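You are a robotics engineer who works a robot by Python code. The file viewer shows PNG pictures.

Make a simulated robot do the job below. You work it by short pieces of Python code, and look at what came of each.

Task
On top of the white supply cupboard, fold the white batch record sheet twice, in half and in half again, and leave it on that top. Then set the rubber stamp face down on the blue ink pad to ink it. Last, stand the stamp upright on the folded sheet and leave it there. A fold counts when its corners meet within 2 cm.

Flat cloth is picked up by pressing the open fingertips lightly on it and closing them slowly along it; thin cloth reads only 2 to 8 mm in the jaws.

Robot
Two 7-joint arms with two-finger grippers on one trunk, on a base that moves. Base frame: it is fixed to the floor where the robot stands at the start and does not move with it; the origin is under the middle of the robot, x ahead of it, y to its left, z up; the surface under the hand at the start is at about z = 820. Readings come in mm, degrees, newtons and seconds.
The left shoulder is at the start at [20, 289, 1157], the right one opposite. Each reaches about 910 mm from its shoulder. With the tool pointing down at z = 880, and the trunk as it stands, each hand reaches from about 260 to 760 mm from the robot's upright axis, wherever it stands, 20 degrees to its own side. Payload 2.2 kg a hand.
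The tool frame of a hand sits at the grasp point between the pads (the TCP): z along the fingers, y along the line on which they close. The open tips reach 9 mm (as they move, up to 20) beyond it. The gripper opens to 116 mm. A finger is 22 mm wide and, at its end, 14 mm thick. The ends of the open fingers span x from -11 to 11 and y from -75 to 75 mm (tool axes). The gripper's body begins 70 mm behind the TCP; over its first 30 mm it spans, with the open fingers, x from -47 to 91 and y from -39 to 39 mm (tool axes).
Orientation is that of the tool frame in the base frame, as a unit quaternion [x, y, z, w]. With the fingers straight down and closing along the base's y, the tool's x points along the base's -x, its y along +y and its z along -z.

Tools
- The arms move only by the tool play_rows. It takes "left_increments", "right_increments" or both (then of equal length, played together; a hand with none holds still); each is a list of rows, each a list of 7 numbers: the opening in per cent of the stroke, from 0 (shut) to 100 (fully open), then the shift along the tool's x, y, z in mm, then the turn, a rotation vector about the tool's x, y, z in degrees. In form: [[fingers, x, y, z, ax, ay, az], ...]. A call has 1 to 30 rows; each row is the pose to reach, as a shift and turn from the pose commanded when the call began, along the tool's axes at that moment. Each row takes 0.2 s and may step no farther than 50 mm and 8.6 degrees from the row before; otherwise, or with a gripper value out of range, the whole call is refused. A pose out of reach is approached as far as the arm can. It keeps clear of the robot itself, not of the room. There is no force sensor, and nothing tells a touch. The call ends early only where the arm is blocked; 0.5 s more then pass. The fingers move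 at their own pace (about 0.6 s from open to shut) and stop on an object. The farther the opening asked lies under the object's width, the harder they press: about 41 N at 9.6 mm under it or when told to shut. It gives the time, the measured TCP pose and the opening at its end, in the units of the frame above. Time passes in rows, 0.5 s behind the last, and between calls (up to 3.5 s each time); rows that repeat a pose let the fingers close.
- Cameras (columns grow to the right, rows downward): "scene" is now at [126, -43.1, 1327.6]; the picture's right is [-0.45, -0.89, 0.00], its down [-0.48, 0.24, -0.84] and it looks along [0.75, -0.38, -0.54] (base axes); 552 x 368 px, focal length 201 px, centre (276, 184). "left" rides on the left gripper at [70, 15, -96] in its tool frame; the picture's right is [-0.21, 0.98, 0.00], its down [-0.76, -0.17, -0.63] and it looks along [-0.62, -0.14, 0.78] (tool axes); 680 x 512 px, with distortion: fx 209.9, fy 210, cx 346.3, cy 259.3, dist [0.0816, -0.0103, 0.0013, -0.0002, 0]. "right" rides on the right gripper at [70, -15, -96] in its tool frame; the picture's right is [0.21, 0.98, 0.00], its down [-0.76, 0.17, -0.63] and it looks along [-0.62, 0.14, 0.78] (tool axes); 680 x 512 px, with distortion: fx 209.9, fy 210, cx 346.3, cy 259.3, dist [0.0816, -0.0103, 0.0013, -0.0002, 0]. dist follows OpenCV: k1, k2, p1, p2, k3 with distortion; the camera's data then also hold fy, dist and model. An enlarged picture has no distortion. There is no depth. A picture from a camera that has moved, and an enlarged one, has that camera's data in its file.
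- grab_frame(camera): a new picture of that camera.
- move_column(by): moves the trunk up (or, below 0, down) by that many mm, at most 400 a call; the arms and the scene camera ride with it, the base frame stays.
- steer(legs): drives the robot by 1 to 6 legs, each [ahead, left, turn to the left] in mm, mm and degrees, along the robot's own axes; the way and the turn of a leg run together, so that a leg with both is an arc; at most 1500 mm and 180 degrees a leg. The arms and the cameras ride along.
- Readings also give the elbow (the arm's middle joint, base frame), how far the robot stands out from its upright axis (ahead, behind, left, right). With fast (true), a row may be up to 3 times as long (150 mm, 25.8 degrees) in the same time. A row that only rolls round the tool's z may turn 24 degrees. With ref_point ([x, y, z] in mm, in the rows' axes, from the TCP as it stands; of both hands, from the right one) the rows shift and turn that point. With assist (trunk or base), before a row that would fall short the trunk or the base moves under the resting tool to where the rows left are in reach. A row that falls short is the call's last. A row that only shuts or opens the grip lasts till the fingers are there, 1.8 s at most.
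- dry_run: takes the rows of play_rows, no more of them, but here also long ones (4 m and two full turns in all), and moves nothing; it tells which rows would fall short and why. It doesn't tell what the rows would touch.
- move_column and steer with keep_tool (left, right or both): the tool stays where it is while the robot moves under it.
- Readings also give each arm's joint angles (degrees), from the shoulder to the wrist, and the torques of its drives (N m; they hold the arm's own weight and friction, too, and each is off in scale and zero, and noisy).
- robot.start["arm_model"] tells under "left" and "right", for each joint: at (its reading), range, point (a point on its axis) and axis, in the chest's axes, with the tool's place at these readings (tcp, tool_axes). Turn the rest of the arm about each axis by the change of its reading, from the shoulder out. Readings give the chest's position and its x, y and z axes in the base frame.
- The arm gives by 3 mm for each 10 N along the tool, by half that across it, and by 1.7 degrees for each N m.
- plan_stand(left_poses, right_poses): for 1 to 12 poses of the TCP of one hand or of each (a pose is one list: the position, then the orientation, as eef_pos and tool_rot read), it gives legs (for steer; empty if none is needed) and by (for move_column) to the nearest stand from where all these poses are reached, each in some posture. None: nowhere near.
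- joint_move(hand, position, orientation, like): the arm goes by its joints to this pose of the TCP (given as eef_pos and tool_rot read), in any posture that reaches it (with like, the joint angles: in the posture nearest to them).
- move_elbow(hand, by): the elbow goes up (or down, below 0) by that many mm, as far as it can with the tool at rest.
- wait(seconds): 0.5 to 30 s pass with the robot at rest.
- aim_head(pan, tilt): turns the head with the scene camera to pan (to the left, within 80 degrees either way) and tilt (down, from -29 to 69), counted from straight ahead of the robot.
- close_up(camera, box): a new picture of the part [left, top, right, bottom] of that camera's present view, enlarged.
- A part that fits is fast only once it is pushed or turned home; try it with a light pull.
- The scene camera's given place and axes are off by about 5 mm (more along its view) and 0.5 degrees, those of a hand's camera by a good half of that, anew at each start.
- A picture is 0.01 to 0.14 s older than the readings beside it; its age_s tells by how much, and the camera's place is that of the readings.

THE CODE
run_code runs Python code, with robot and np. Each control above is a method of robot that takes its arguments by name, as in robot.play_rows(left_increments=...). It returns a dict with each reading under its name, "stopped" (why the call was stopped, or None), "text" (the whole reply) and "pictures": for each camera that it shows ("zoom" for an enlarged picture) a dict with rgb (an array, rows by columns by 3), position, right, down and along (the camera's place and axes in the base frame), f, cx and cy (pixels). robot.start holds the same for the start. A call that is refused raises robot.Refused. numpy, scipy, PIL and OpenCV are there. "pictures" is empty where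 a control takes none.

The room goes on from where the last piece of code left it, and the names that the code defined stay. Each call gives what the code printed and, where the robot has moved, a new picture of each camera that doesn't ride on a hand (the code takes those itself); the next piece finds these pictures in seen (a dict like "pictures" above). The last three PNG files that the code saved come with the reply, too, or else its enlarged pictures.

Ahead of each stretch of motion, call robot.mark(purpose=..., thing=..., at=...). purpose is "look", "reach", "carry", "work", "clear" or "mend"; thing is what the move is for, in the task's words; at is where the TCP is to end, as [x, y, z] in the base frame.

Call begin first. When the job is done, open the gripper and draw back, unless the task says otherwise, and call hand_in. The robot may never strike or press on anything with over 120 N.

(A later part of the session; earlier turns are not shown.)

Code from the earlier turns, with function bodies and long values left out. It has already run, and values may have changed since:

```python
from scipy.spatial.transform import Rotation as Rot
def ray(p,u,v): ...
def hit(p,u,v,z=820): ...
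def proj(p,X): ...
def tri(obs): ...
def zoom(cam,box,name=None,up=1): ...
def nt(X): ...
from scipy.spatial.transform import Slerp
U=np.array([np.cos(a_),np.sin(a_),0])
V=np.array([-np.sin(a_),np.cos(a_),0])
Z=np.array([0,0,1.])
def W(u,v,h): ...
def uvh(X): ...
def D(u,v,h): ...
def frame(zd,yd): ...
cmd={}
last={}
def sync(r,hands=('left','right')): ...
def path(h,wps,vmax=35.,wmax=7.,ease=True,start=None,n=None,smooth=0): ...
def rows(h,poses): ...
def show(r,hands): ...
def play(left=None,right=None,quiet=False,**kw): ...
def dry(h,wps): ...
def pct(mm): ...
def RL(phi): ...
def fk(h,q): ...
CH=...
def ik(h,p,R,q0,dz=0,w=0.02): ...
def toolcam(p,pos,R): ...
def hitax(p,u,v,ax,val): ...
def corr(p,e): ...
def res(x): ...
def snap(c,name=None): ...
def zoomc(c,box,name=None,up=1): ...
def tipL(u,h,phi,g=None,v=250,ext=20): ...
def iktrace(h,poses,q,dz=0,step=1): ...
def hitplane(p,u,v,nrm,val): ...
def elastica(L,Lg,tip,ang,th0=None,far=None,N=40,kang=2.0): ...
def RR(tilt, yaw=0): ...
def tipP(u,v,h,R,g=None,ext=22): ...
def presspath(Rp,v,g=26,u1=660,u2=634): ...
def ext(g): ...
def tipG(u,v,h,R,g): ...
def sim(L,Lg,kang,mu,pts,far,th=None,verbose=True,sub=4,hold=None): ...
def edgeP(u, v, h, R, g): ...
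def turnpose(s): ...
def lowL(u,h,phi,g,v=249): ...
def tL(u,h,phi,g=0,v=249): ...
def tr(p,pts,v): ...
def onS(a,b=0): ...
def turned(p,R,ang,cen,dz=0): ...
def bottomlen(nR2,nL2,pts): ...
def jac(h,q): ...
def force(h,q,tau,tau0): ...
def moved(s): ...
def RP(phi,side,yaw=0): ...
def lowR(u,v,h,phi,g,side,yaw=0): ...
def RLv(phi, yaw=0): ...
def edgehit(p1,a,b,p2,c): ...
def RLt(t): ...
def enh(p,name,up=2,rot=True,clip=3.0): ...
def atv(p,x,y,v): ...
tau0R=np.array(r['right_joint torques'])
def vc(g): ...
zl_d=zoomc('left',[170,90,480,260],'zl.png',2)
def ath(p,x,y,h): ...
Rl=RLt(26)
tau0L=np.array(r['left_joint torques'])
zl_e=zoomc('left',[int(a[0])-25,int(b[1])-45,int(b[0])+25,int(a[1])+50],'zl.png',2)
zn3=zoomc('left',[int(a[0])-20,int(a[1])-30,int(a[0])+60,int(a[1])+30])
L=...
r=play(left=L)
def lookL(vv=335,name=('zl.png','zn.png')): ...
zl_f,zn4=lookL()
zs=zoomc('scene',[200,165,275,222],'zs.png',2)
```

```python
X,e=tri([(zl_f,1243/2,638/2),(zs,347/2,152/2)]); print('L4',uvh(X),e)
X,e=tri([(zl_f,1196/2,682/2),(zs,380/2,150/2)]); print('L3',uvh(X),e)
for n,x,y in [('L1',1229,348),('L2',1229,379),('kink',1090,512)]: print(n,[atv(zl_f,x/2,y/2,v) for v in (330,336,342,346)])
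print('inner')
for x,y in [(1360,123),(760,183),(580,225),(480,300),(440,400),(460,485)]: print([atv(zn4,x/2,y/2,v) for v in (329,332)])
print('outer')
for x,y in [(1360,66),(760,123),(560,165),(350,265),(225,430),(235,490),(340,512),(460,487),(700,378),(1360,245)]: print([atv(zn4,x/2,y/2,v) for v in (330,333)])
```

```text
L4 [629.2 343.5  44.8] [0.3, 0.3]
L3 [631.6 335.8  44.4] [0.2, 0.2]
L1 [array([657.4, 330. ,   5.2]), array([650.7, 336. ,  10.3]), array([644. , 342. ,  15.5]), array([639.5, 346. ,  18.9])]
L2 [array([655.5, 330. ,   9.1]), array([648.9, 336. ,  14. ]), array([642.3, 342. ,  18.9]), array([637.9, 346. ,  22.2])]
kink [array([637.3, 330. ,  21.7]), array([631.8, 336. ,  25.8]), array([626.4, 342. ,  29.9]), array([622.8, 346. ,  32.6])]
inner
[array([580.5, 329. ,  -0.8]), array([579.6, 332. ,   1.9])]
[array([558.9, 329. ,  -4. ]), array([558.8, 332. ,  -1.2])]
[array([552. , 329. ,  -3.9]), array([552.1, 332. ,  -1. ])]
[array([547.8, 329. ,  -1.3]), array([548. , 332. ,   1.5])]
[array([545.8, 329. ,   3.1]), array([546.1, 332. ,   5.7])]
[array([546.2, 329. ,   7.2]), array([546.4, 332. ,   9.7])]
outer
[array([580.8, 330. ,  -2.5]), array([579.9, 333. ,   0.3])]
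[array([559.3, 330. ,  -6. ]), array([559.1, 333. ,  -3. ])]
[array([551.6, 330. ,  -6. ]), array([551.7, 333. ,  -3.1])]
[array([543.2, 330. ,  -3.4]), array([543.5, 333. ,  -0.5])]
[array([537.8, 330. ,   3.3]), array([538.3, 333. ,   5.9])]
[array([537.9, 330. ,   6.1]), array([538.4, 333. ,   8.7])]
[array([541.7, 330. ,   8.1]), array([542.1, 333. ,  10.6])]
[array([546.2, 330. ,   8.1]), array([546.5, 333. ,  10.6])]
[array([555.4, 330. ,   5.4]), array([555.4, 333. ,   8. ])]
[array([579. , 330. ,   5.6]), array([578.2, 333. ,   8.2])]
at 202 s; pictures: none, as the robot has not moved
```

```python
L=[edgeP(539.5,317,10.5,Rl,3),edgeP(538.5,317,8.5,Rl,3),edgeP(538,317,6.5,Rl,3),edgeP(538,317,5.5,Rl,3)]
r=play(left=L)
print('FL',force('left',np.array(r['left_joint angles']),r['left_joint torques'],tau0L))
zl_g,zn5=lookL()
zs=zoomc('scene',[200,165,275,222],'zs.png',2)
```

```text
left uvh [538.2 311.7  25.9] err [ 0.2 -3.  -0. ] rot err 0.5 gap 1.8 elbow nt [ 321.8  626.7 1252.1] q [110.4, 39.8, 38.4, 109.9, -58.2, -29.7, -55.2] tau [20.54, -0.7, 2.03, 0.59, 0.05, -0.01, -0.25]
chest [129.9, 29.1, 1169.4] stopped None
FL [1.8 0.4 4.2]
at 203 s; pictures: scene, zl.png, zn.png, zs.png
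```

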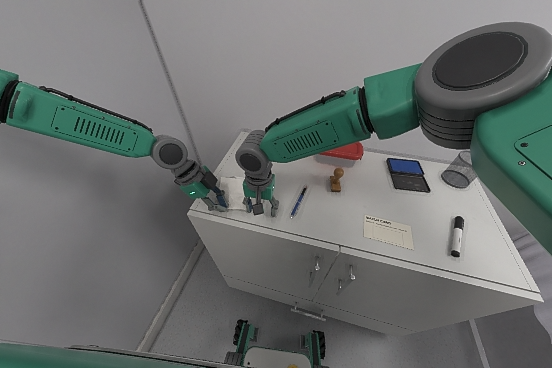

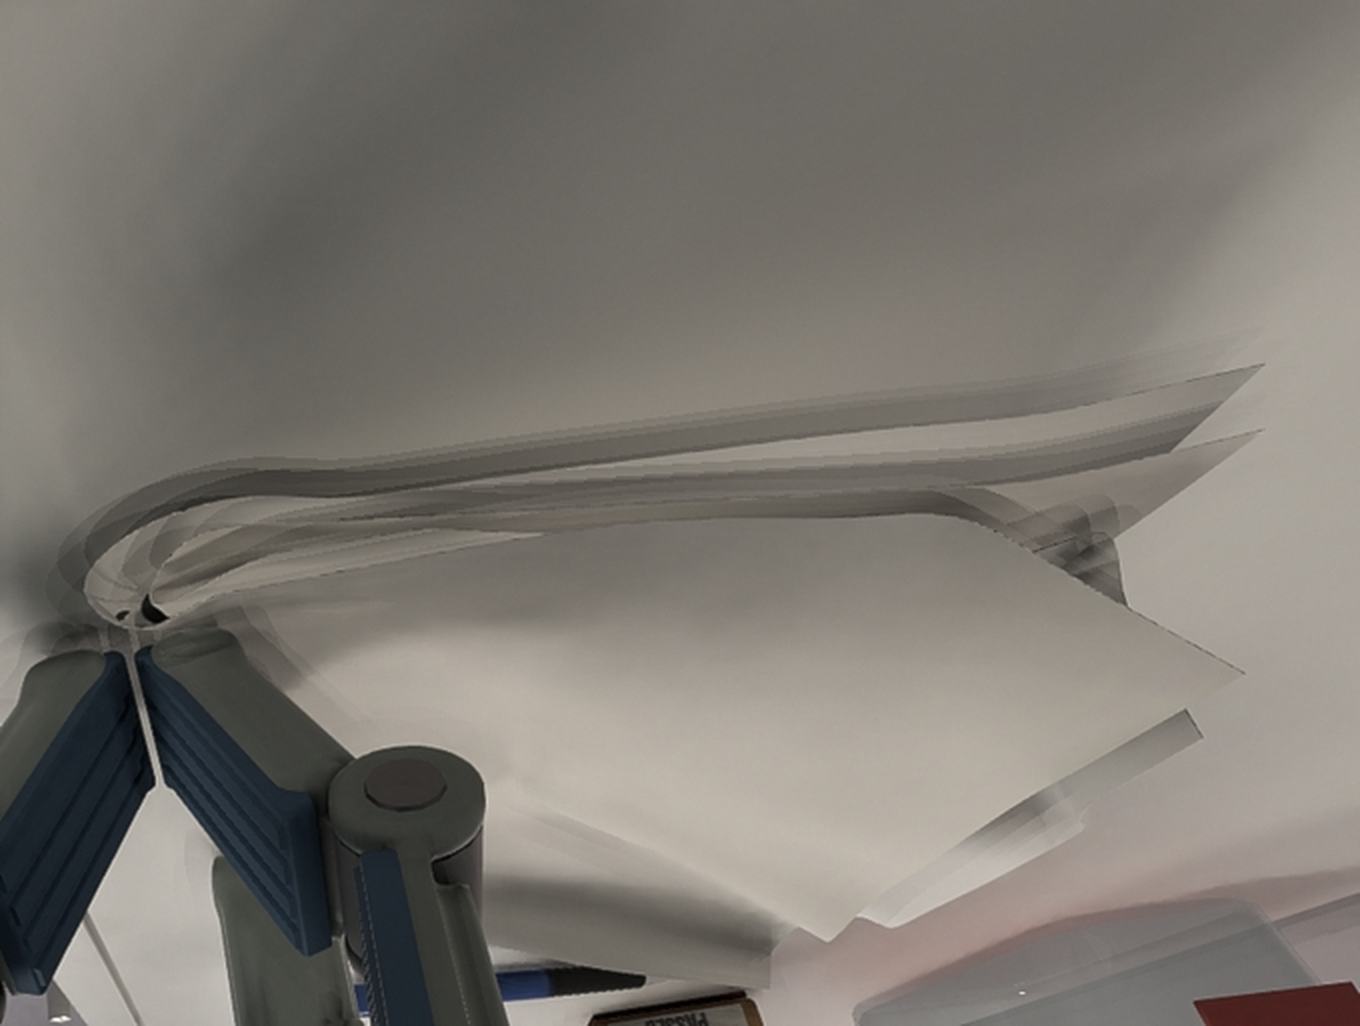

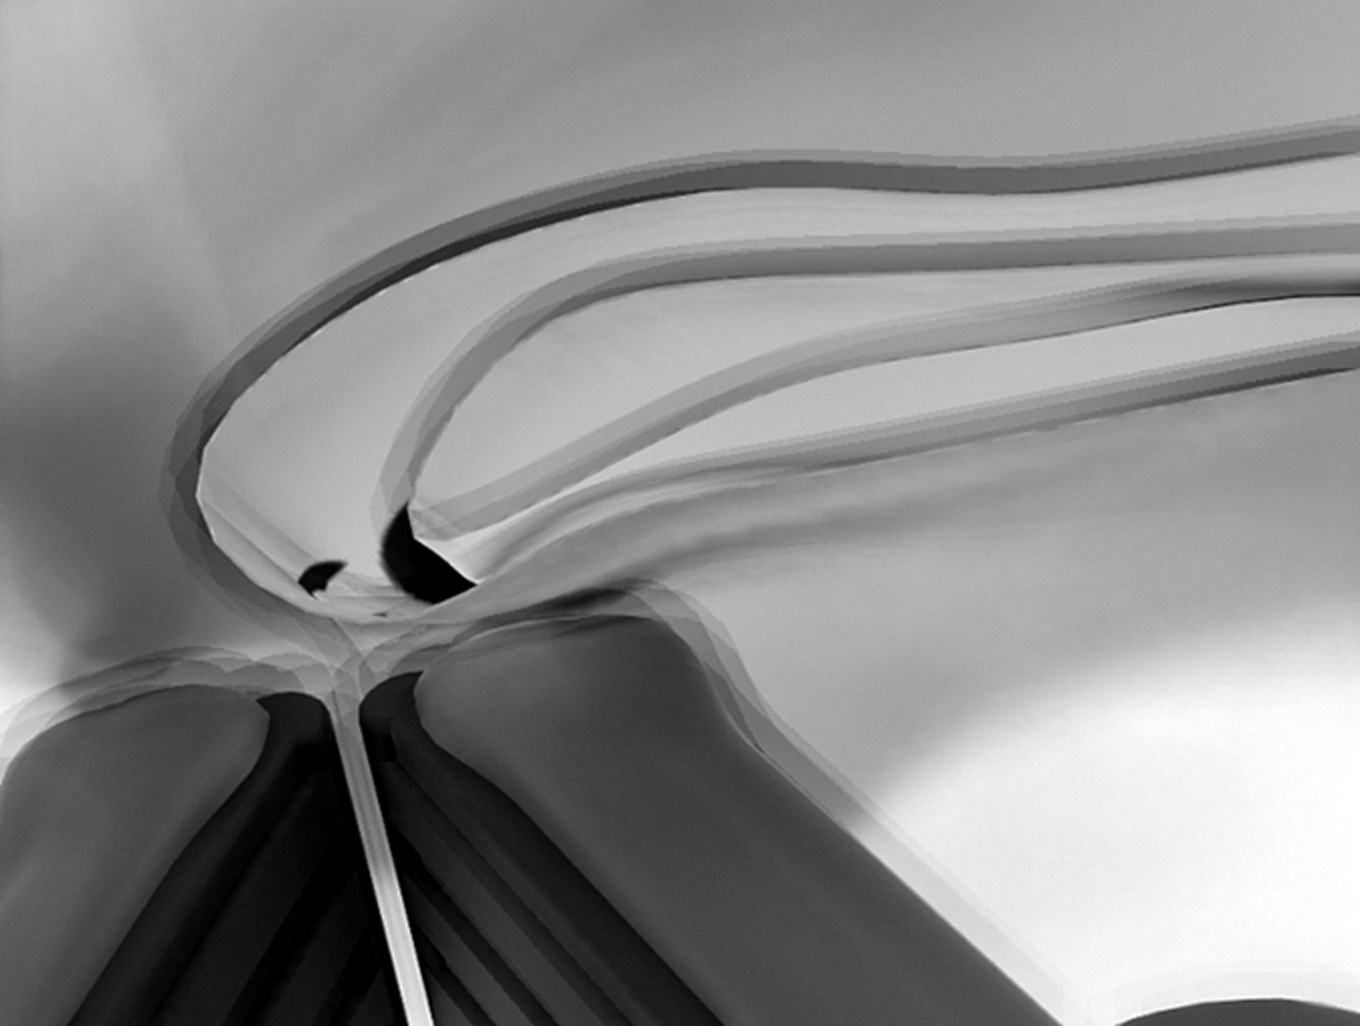

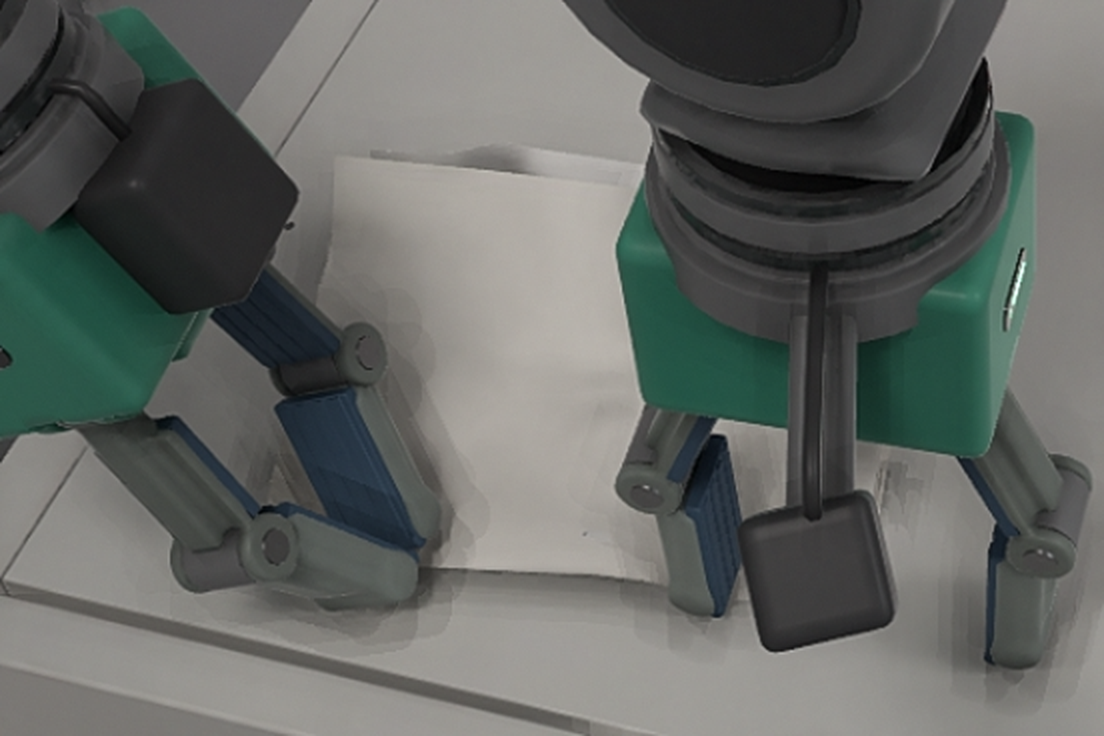

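```python
X,e=tri([(zl_g,1245/2,673/2),(zs,335/2,156/2)]); print('L4',uvh(X),e)
X,e=tri([(zl_g,1187/2,710/2),(zs,372/2,155/2)]); print('L3 vis',uvh(X),e)
X,e=tri([(zl_g,1204/2,737/2),(zs,372/2,150/2)]); print('L3',uvh(X),e)
for n,x,y in [('L1',1265,364),('L2',1265,429),('kink',1105,535),('L4bend',950,515)]: print(n,[atv(zl_g,x/2,y/2,v) for v in (336,342,346,350)])
print('inner')
for x,y in [(1360,253),(760,275),(580,305),(470,390),(412,505),(415,538),(560,495),(800,380),(1100,325)]: print([atv(zn5,x/2,y/2,v) for v in (334,338)])
print('outer')
for x,y in [(1360,152),(1000,193),(760,188),(560,215),(320,330),(203,455),(200,497),(300,605),(380,622),(470,585),(640,495),(1360,368)]: print([atv(zn5,x/2,y/2,v) for v in (336,340)])
```

```text
L4 [625.8 344.8  47. ] [0.6, 0.6]
L3 vis [628.4 336.5  46. ] [0.4, 0.4]
L3 [628.4 336.1  48.3] [0.7, 0.7]
L1 [array([652. , 336. ,  12.9]), array([645.1, 342. ,  17.5]), array([640.5, 346. ,  20.6]), array([635.9, 350. ,  23.7])]
L2 [array([648.3, 336. ,  20.1]), array([641.7, 342. ,  24.2]), array([637.2, 346. ,  27. ]), array([632.8, 350. ,  29.7])]
kink [array([631.4, 336. ,  28. ]), array([625.9, 342. ,  31.6]), array([622.3, 346. ,  34. ]), array([618.7, 350. ,  36.4])]
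L4bend [array([620.6, 336. ,  22.8]), array([615.9, 342. ,  26.7]), array([612.8, 346. ,  29.4]), array([609.6, 350. ,  32. ])]
inner
[array([576.9, 334. ,   9.4]), array([575.8, 338. ,  12.5])]
[array([557.5, 334. ,   5.1]), array([557.3, 338. ,   8.5])]
[array([551.3, 334. ,   4.8]), array([551.3, 338. ,   8.2])]
[array([547.1, 334. ,   7.4]), array([547.3, 338. ,  10.7])]
[array([544.5, 334. ,  11.8]), array([544.9, 338. ,  14.8])]
[array([544.5, 334. ,  13.1]), array([544.8, 338. ,  16.2])]
[array([549.6, 334. ,  12.6]), array([549.7, 338. ,  15.6])]
[array([558.2, 334. ,   9.9]), array([557.9, 338. ,  13. ])]
[array([568.2, 334. ,  10.1]), array([567.5, 338. ,  13.3])]
outer
[array([577.3, 336. ,   6.9]), array([576.1, 340. ,  10.3])]
[array([565.7, 336. ,   5.5]), array([565.1, 340. ,   8.9])]
[array([558. , 336. ,   3.1]), array([557.7, 340. ,   6.7])]
[array([551.1, 336. ,   2.4]), array([551.2, 340. ,   6. ])]
[array([542.3, 336. ,   5.2]), array([542.8, 340. ,   8.7])]
[array([537.8, 336. ,   9.5]), array([538.5, 340. ,  12.7])]
[array([537.6, 336. ,  11.2]), array([538.3, 340. ,  14.4])]
[array([540.6, 336. ,  16.4]), array([541.1, 340. ,  19.3])]
[array([543.1, 336. ,  17.7]), array([543.6, 340. ,  20.6])]
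[array([546.3, 336. ,  16.9]), array([546.5, 340. ,  19.8])]
[array([552.2, 336. ,  14.7]), array([552.2, 340. ,  17.7])]
[array([575.3, 336. ,  15.4]), array([574.3, 340. ,  18.4])]
at 203 s; pictures: none, as the robot has not moved
```

```python
p0,Ra,g0=cmd['right']
tipl=p0+Ra.apply([0,37,20])
dR=Rot.from_rotvec(-np.radians(2.5)*U)
print('left finger dz check',(dR.apply(37*V))[2])
pa=tipl+dR.apply(p0-tipl)-2.8*Z
A=[(p0*.5+pa*.5,Slerp([0,1],Rot.concatenate([Ra,dR*Ra]))(0.5),g0),(pa,dR*Ra,g0)]
L=[edgeP(538,317,12,Rl,3),edgeP(539,314,24,Rl,3),edgeP(546,298,33,Rl,3),edgeP(554,282,32,Rl,3),edgeP(557,275,24,Rl,3),edgeP(557,274,16,Rl,3),edgeP(557,274,10,Rl,3),edgeP(557,274,6.5,Rl,3),edgeP(557,275,5.5,Rl,3)]
Aa=A+[A[-1]]*(len(L)-2)
print(robot.dry_run(left_increments=rows('left',L),right_increments=rows('right',Aa))['text'])
```

```text
left finger dz check -1.6139173325174319
every row is in reach
at 203 s; pictures: scene
```

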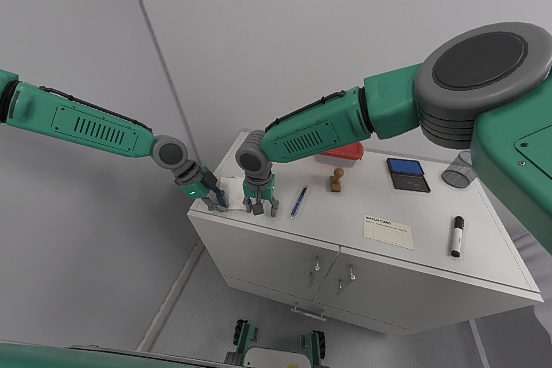

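```python
robot.mark(purpose='work',thing='batch record sheet (iron the second crease)',at=[float(x) for x in edgeP(553,345,5.5,Rl,3)[0]])
r=play(left=L,right=Aa)
print('FL',force('left',np.array(r['left_joint angles']),r['left_joint torques'],tau0L),'FR',force('right',np.array(r['right_joint angles']),r['right_joint torques'],tau0R))
pl=snap('left','l.png')
zl_h=zoomc('left',[250,20,679,300],'zl.png',2)
zs=zoomc('scene',[200,165,275,222],'zs.png',2)
```

```text
left uvh [556.8 269.1  27.3] err [-0.2 -3.7  1.4] rot err 0.4 gap 1.7 elbow nt [ 354.9  593.6 1251. ] q [108.8, 32.9, 40.4, 106.5, -55.6, -28.4, -52.6] tau [20.6, -0.78, 1.91, -1.71, -0.26, -0.13, -0.37]
right uvh [551.7 196.3  25.9] err [0.2 1.3 3.6] rot err 0.6 gap 59.7 elbow nt [ 486.8  -44.9 1225. ] q [101.9, -13.0, 54.1, 76.5, -66.8, -58.6, 83.3] tau [18.83, 2.82, 4.38, -2.82, -0.2, -0.24, 0.11]
chest [129.1, 30.0, 1168.7] stopped None
FL [-0.5 -2.4  4.6] FR [-0.7  2.3  8.2]
at 205 s; pictures: scene, l.png, zl.png, zs.png
```

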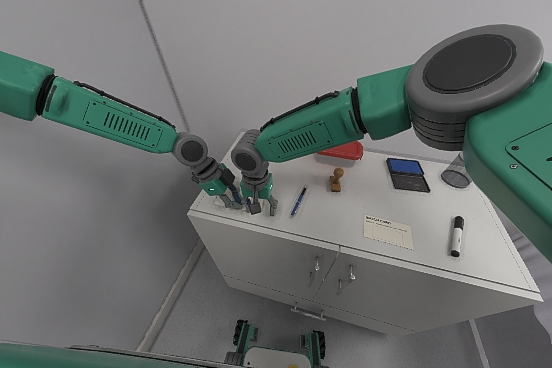

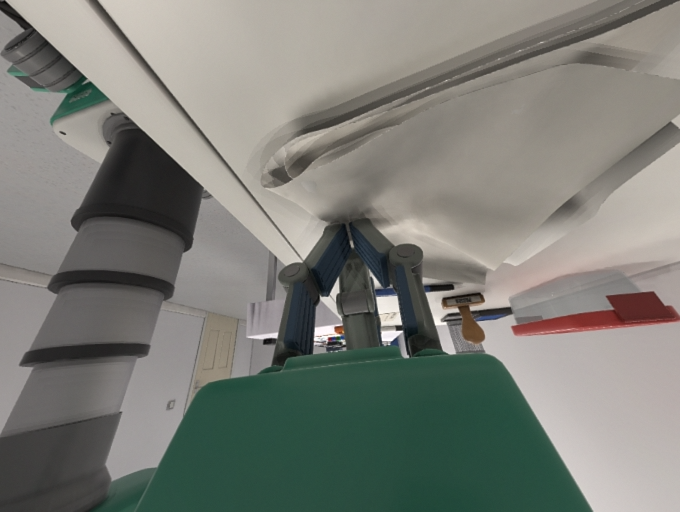

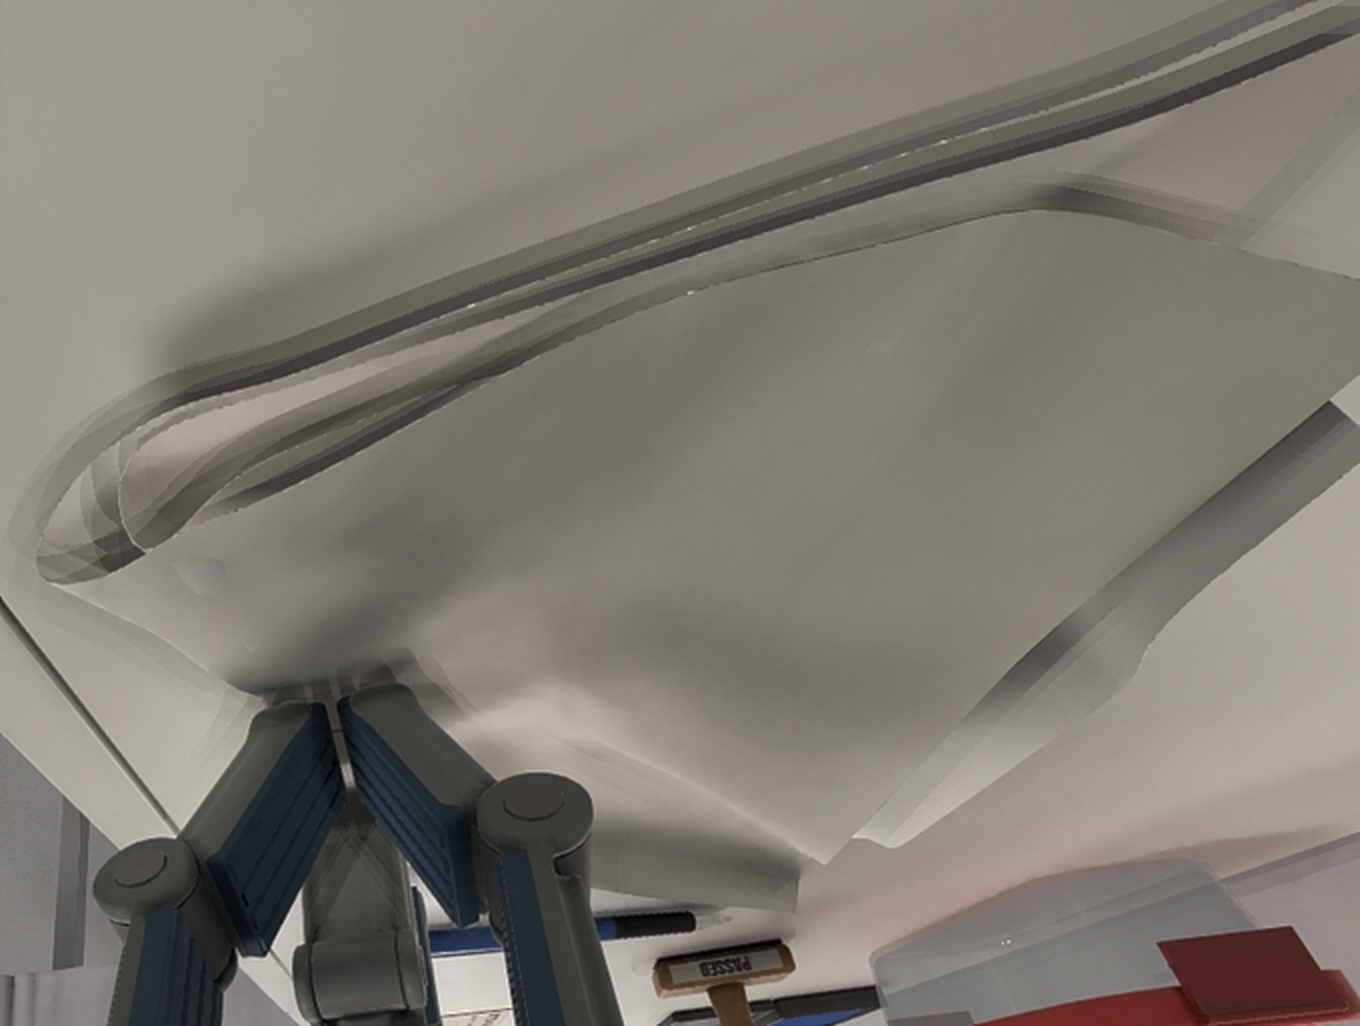

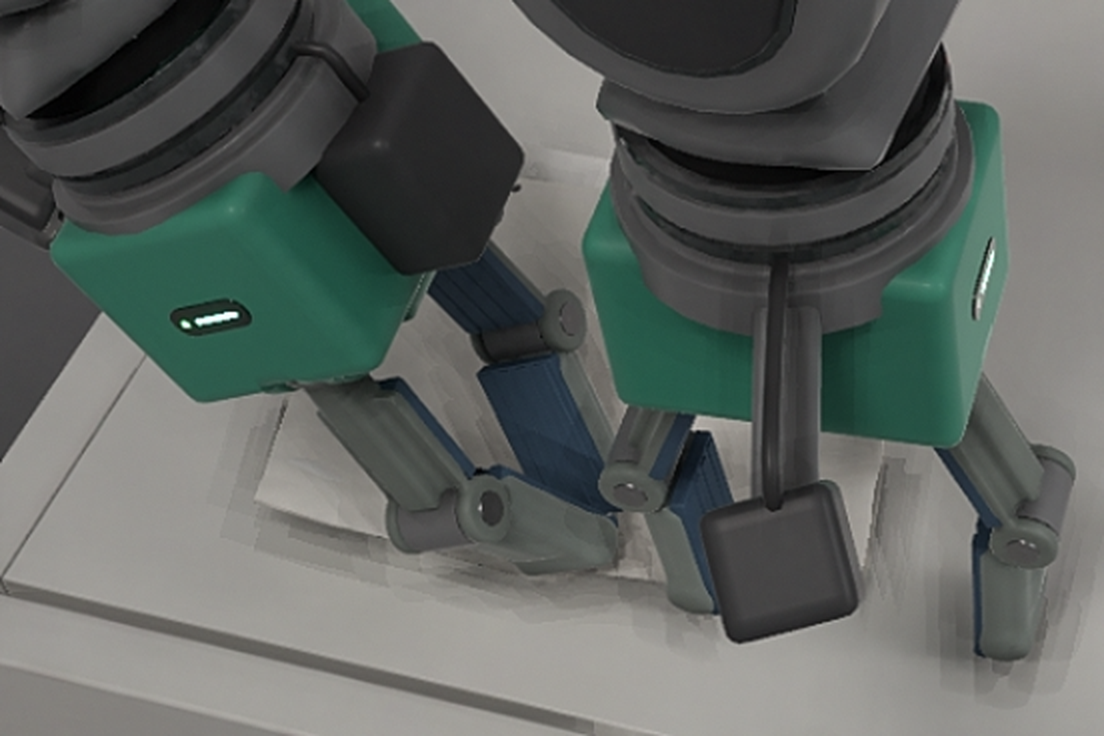

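```python
L=[edgeP(557,v,5.7,Rl,3) for v in (279,287,297,307,317,327,337,346,350)]+[edgeP(560,353,14,Rl,3),edgeP(570,352,24,Rl,3),edgeP(582,350,28,Rl,3)]
q=iktrace('left',L,np.array(r['left_joint angles']),r['chest position'][2]-CH[0][2],4)
```

```text
0 [108.2  33.7  40.7 105.4 -55.2 -29.7 -54.1] 0.0 [ 351.2  596.8 1245.5]
4 [108.2  39.1  40.7 104.9 -54.8 -32.8 -59.2] 0.0 [ 329.4  622.5 1239.4]
8 [108.2  43.5  40.7 104.  -54.2 -35.6 -63.8] 0.0 [ 309.9  641.7 1233.8]
11 [108.6  42.5  43.6  99.9 -51.1 -40.1 -65.7] 0.0 [ 314.5  636.7 1238.5]
at 205 s; pictures: none, as the robot has not moved
```

```python
L=[edgeP(557,v,5.7,RLt(t),3) for v,t in zip((279,287,297,307,317,327,337,346,350),np.linspace(26,21,9))]+[edgeP(560,353,14,RLt(21),3),edgeP(570,352,26,RLt(21),3),edgeP(582,348,32,RLt(21),3)]
r=play(left=L)
print('FR',force('right',np.array(r['right_joint angles']),r['right_joint torques'],tau0R))
pl=snap('left','l.png')
zl_i,zn6=lookL(340,('zl.png','zn.png'))
zs=zoomc('scene',[200,165,275,222],'zs.png',2)
```

```text
left uvh [582.1 342.1  51.2] err [ 0.1 -1.8 -0.9] rot err 0.5 gap 1.9 elbow nt [ 327.6  616.7 1263.9] q [112.7, 38.4, 39.8, 102.1, -54.1, -39.0, -59.3] tau [23.81, -1.43, 4.07, -1.59, 0.15, 0.45, -0.3]
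chest [130.9, 30.0, 1168.6] stopped None
FR [-1.   1.5  7.6]
at 207 s; pictures: scene, zl.png, zn.png, zs.png
```

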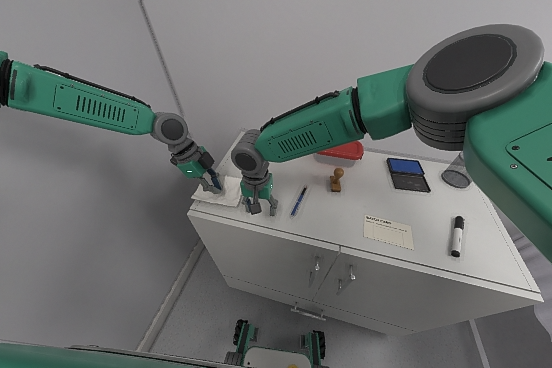

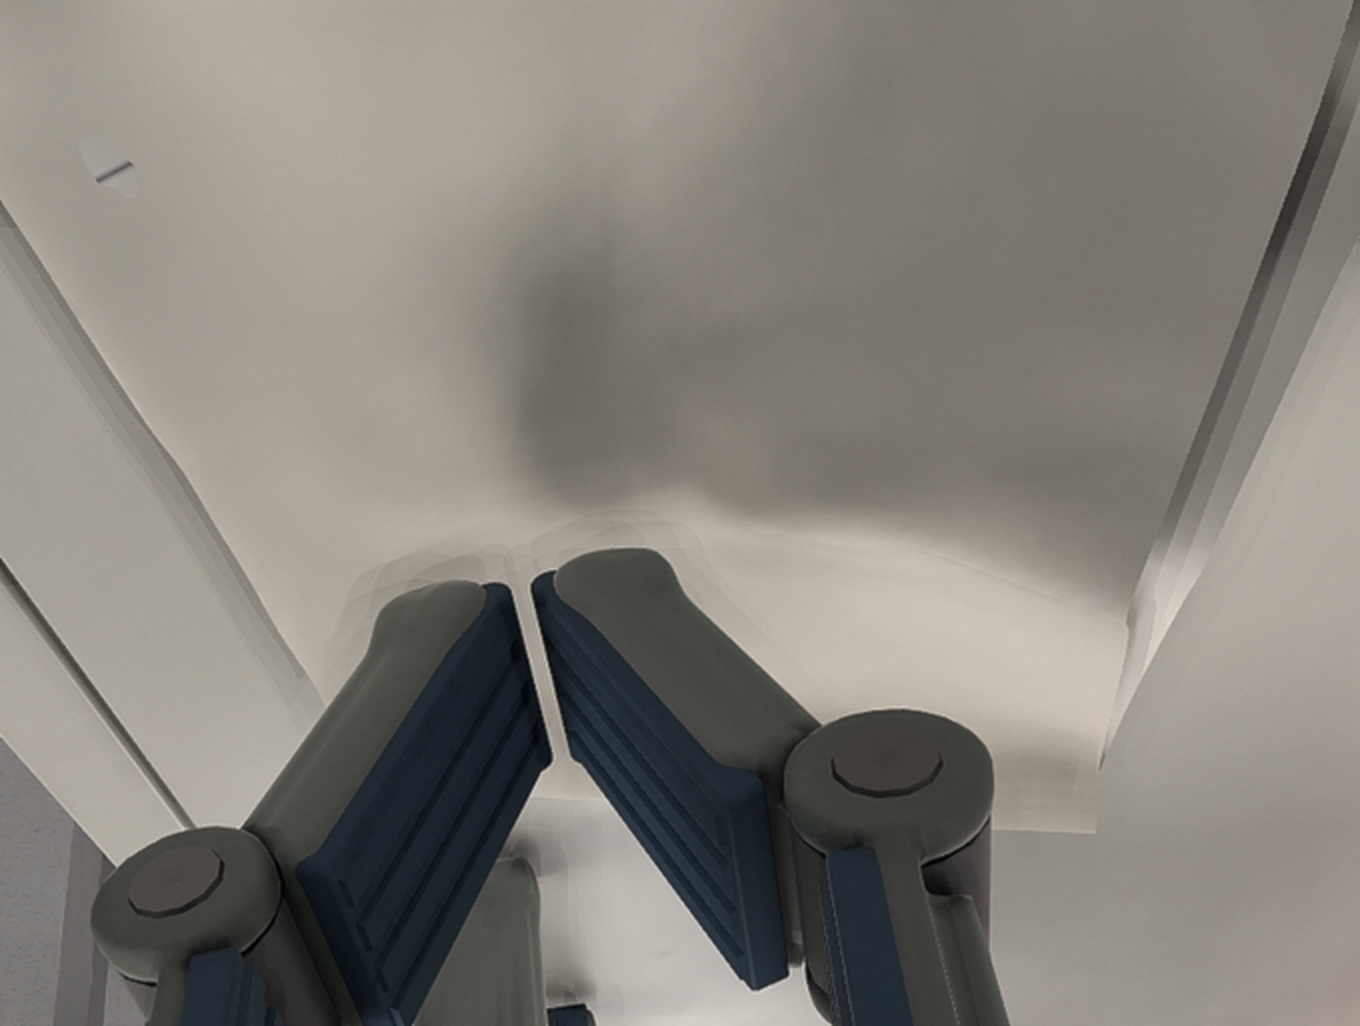

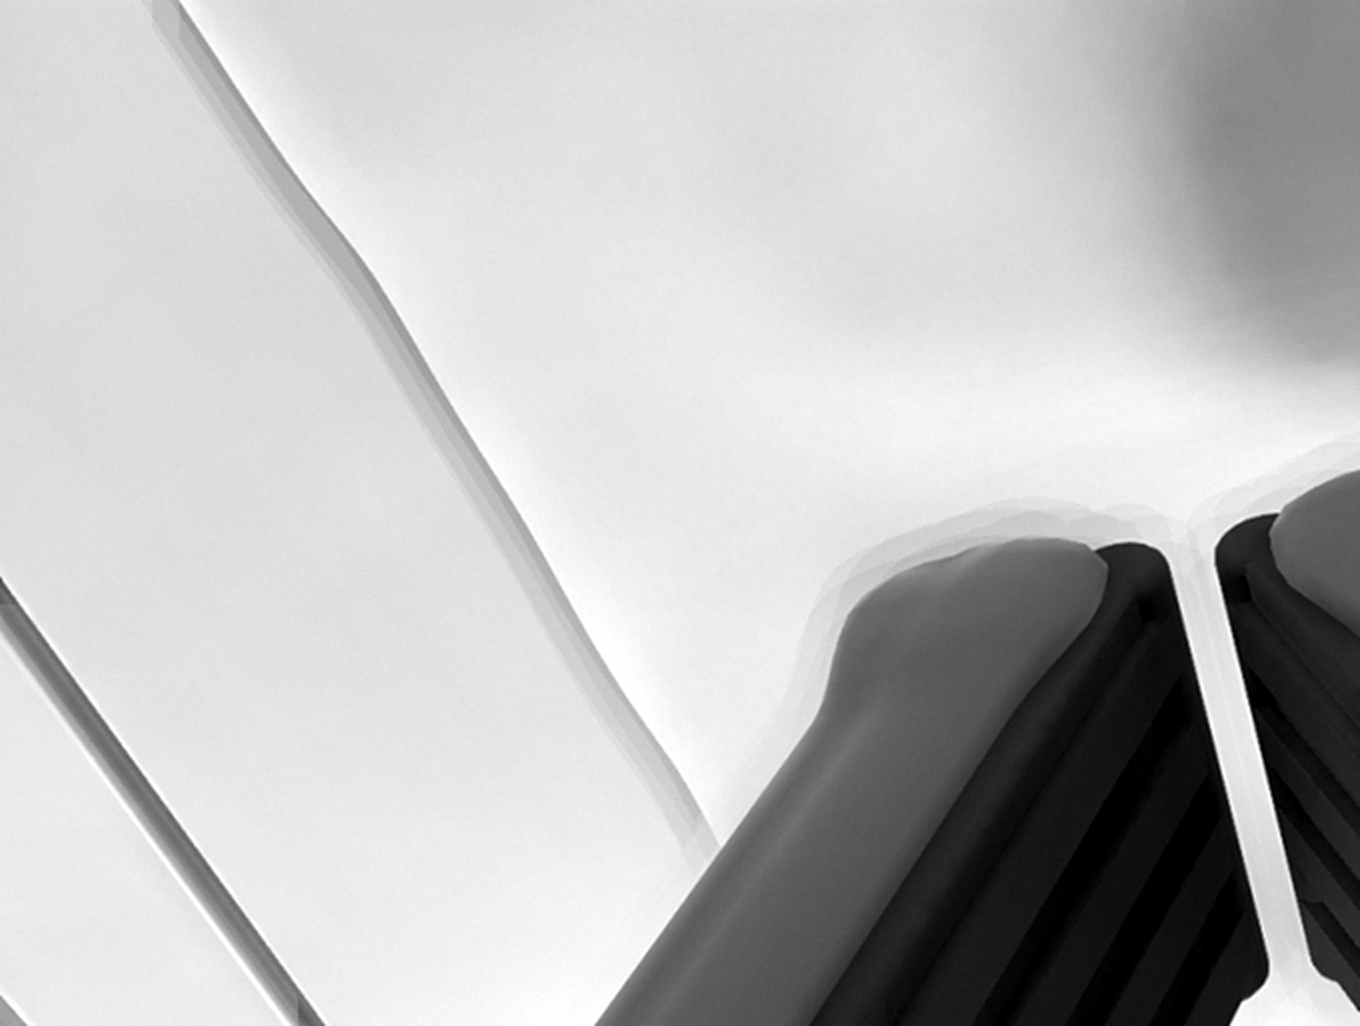

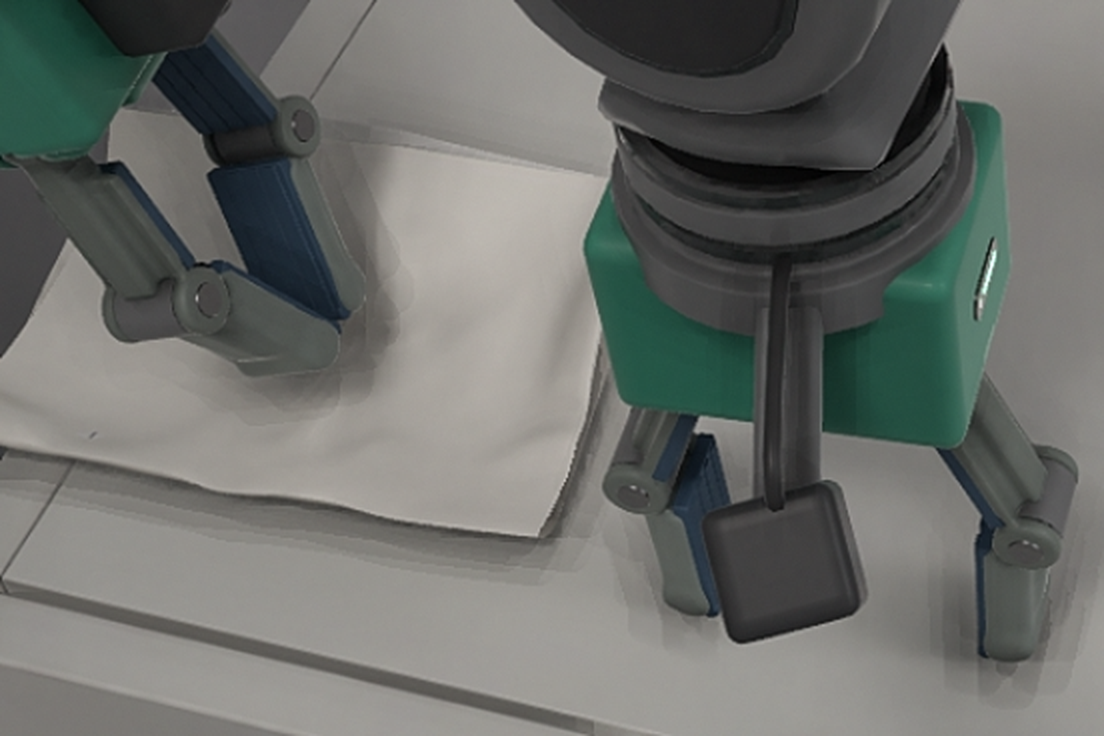

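```python
pl=snap('left','l.png')
zl_j=zoomc('left',[150,0,560,230],'zl.png',2)
zs=zoomc('scene',[180,160,270,225],'zs.png',2)
```

```text
at 207 s; pictures: l.png, zl.png, zs.png
```

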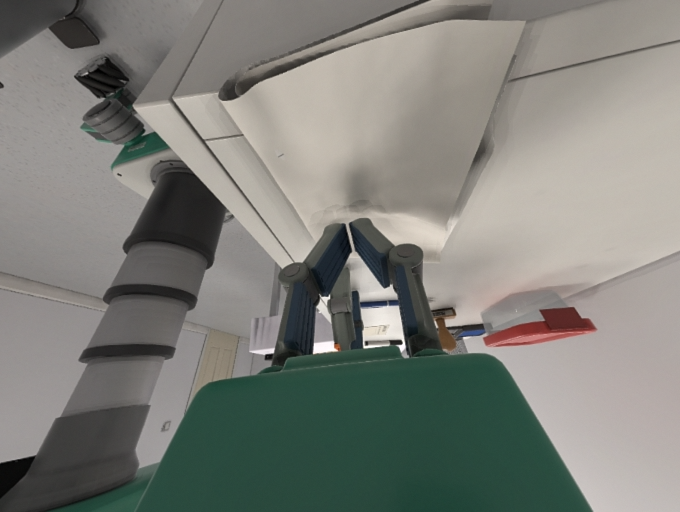

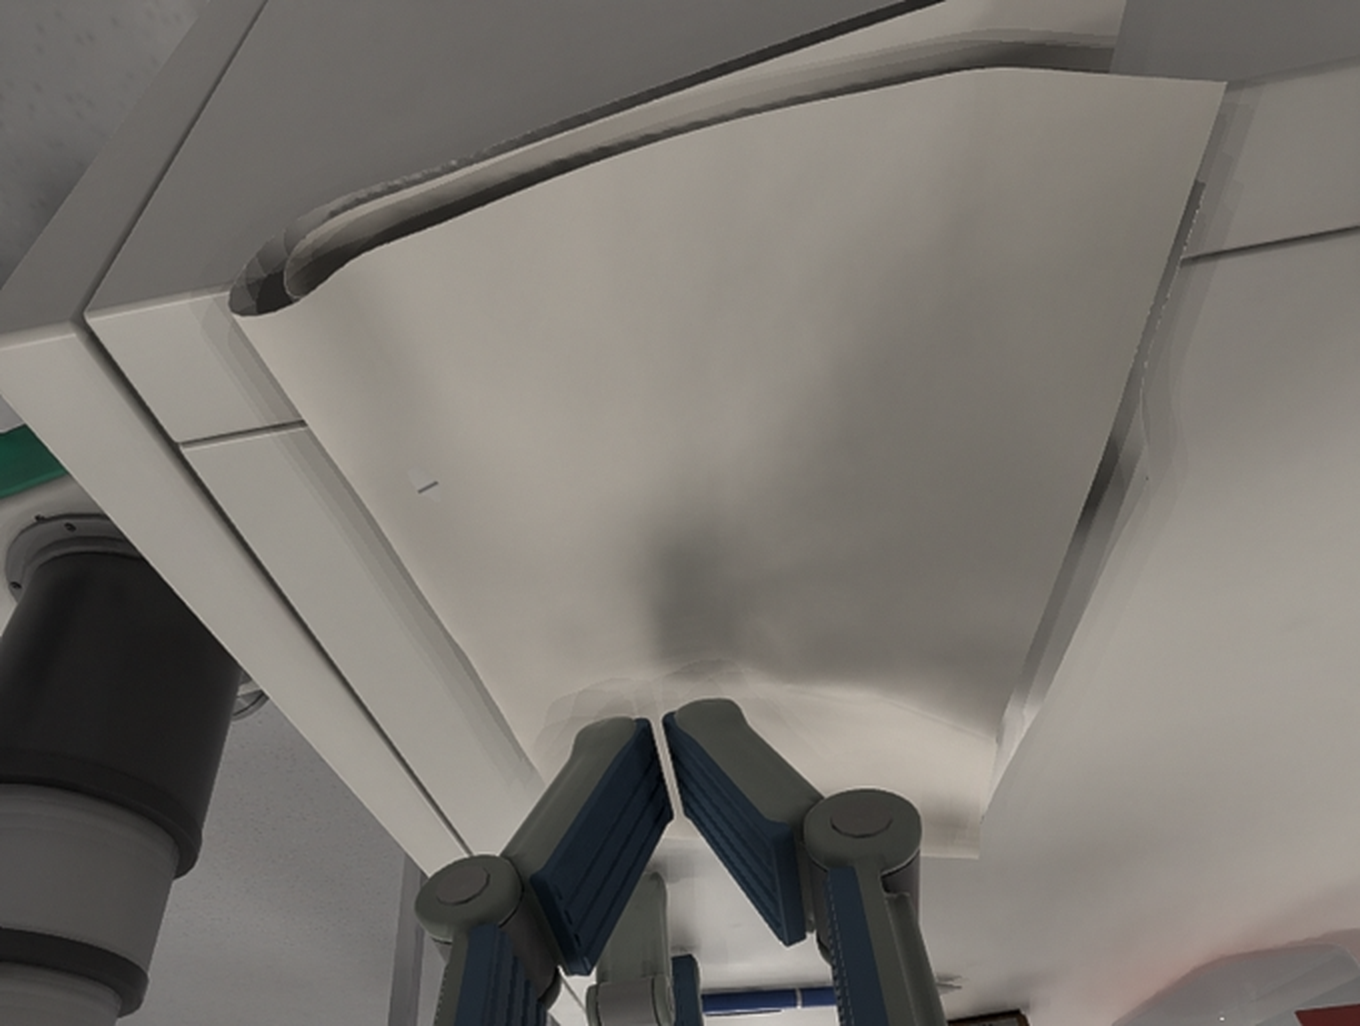

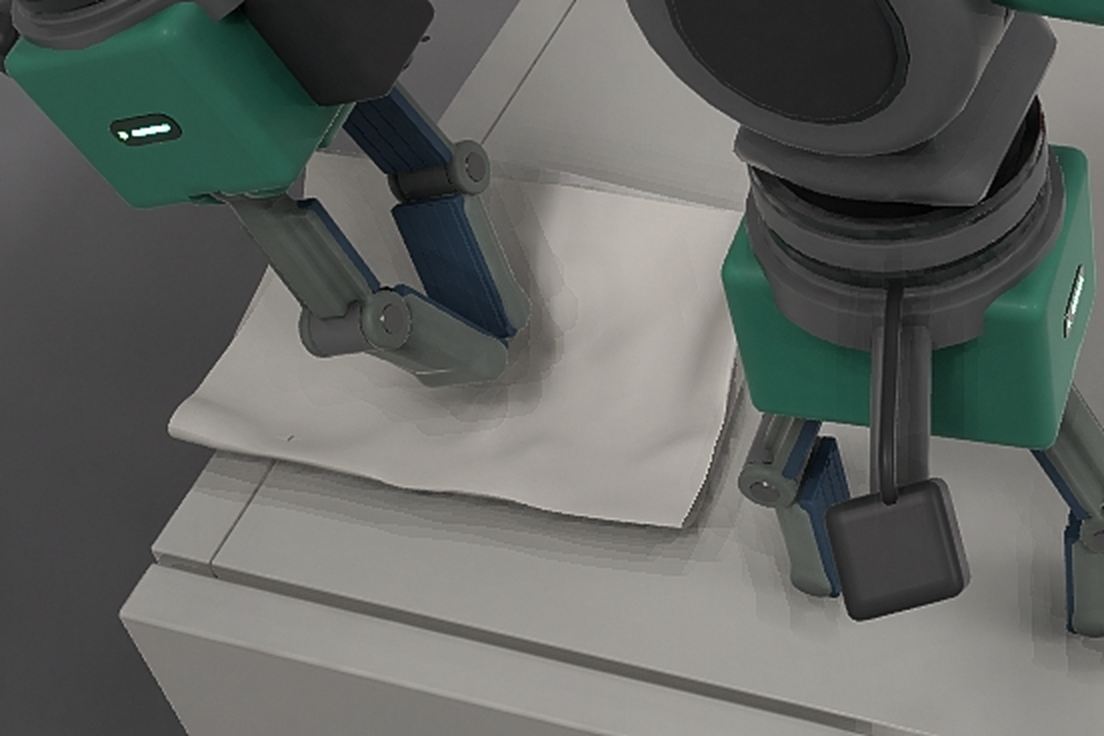

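```python
pr=snap('right','r.png')
a=proj(pr,W(545,262,8)); b=proj(pr,W(545,410,15)); print(a,b)
zr7=zoomc('right',[int(a[0])-25,int(a[1])-25,min(679,int(b[0])+25),int(b[1])+55],'zr.png',2)
zs2=zoomc('scene',[188,190,245,212]); enh(zs2,'zs.png',2)
X,e=tri([(zl_j,236/2,316/2),(zs,169/2,433/2)]); print('noseL',uvh(X),e)
X,e=tri([(zl_j,428/2,487/2),(zs,291/2,438/2)]); print('spot',uvh(X),e)
print('edge',ath(zl_j,90/2,313/2,3),ath(zl_j,1360/2,62/2,3))
```

```text
[450.2 247.8] [684.3 299.3]
noseL [548.5 414.5  17.8] [1.5, 1.5]
spot [557.3 386.   11.3] [0.8, 0.8]
edge [525.2 412.6   3. ] [675.5 402.    3. ]
at 207 s; pictures: r.png, zr.png, zs.png
```

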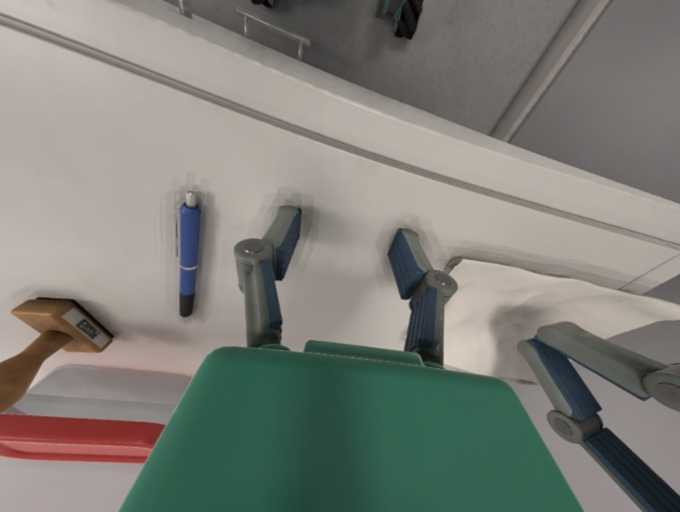

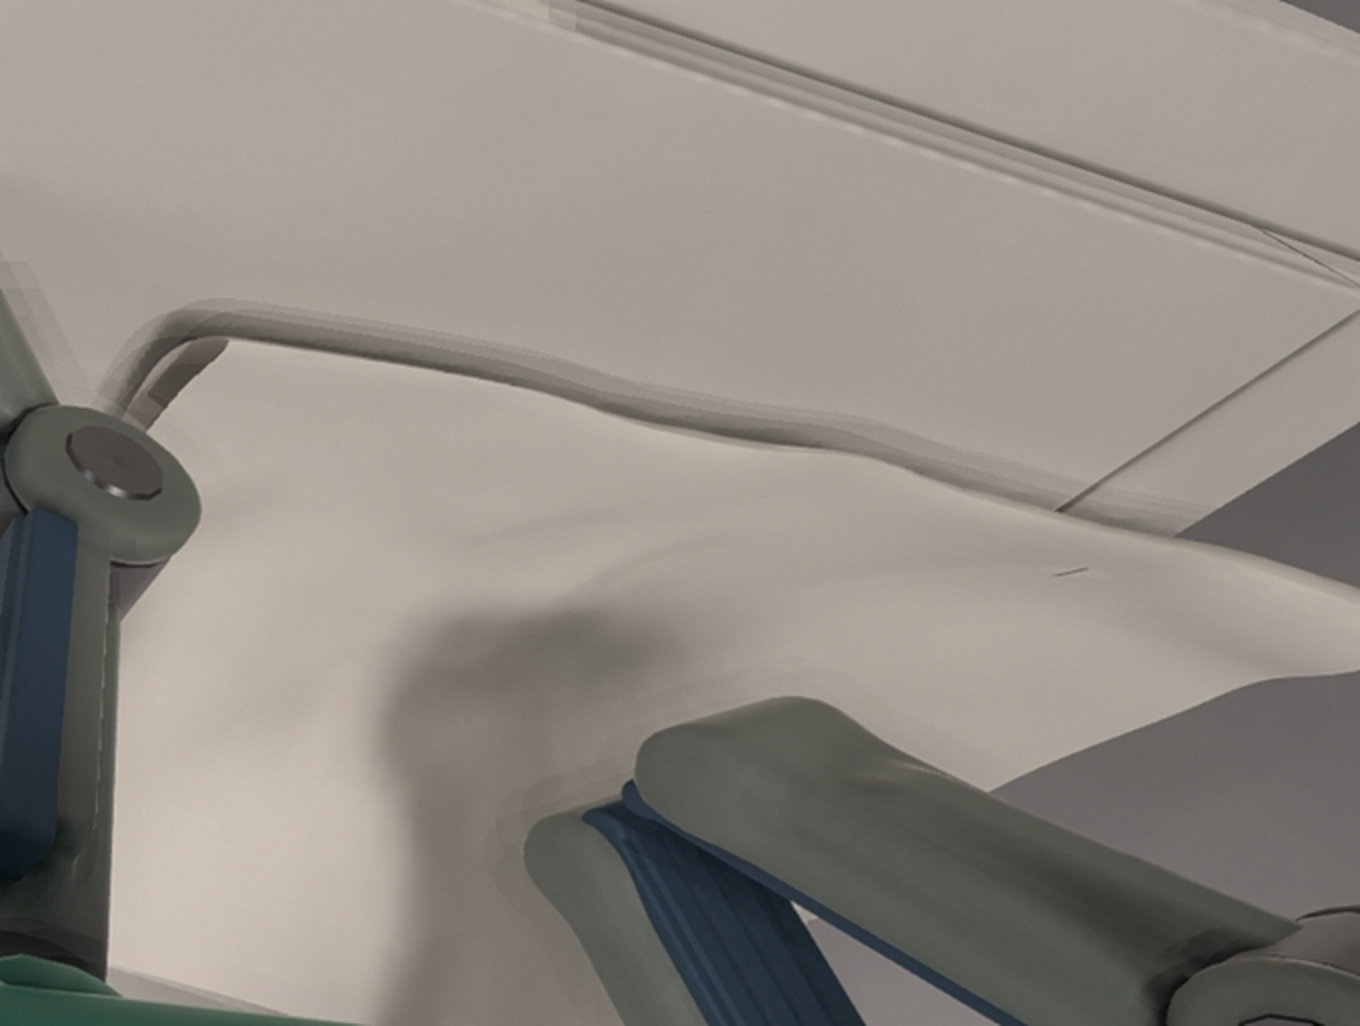

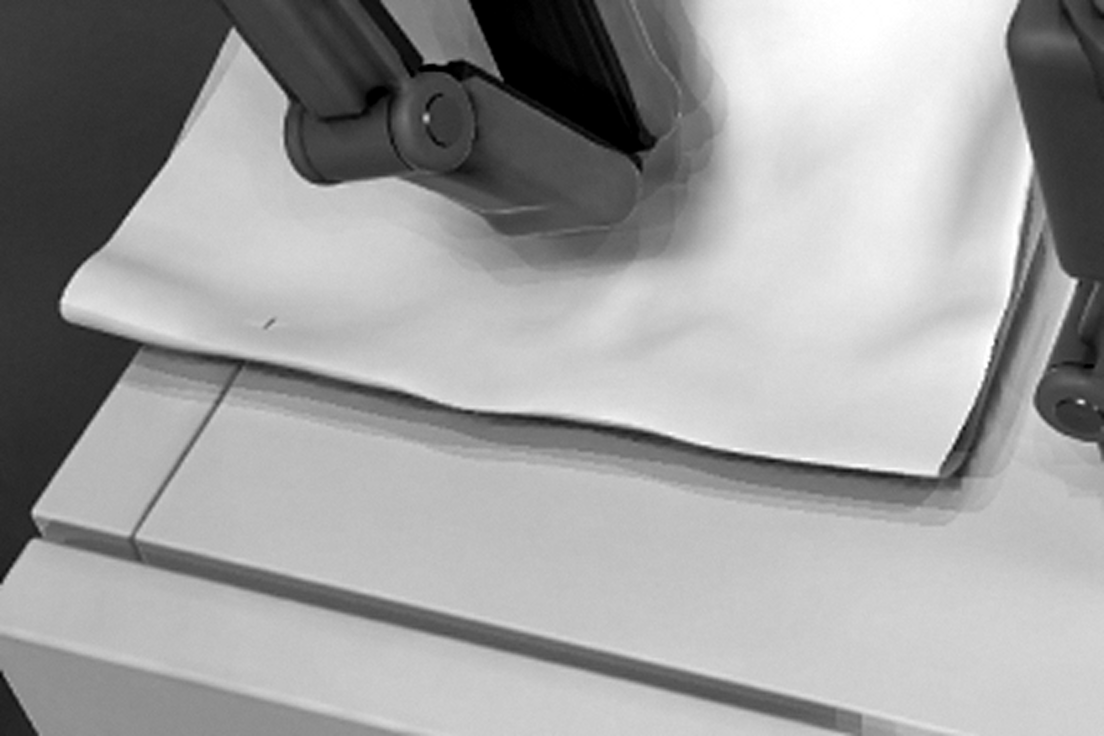

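```python
r=last['r']; dz=r['chest position'][2]-CH[0][2]
Rv=RL(90)
L=path('left',[edgeP(584,372,44,RLt(12),22),tipG(584,402,36,RLt(2),40),tipG(584,404,24,Rv,40)],vmax=22,smooth=1)
L+=[tipG(584,404,17,Rv,40),tipG(583.5,404,11,Rv,40),tipG(583,404,6.5,Rv,40),tipG(583,404,3.8,Rv,40)]
Rr=path('right',[tipG(552,194,25,RR(0,0),45),tipG(556,165,50,RR(0,0),20),tipG(560,135,55,RR(0,0),4)],vmax=22,smooth=1)
Rr+=[Rr[-1]]*(len(L)-len(Rr))
iktrace('left',L,np.array(r['left_joint angles']),dz,3)
print(len(L),len(Rr),robot.dry_run(left_increments=rows('left',L),right_increments=rows('right',Rr))['text'])
```

```text
0 [113.8  37.7  38.7 101.4 -54.8 -40.4 -58.7] 0.0 [ 326.6  615.5 1268.3]
3 [119.6  31.4  30.7 101.8 -61.9 -43.4 -50.4] 0.0 [ 337.8  585.5 1303.8]
6 [118.4  28.3  27.8 101.  -65.1 -42.2 -47.2] 0.0 [ 350.5  571.1 1300.9]
9 [116.9  27.8  27.4 100.5 -66.  -40.9 -46.6] 0.0 [ 355.4  569.1 1293.5]
10 10 every row is in reach
at 207 s; pictures: scene
```

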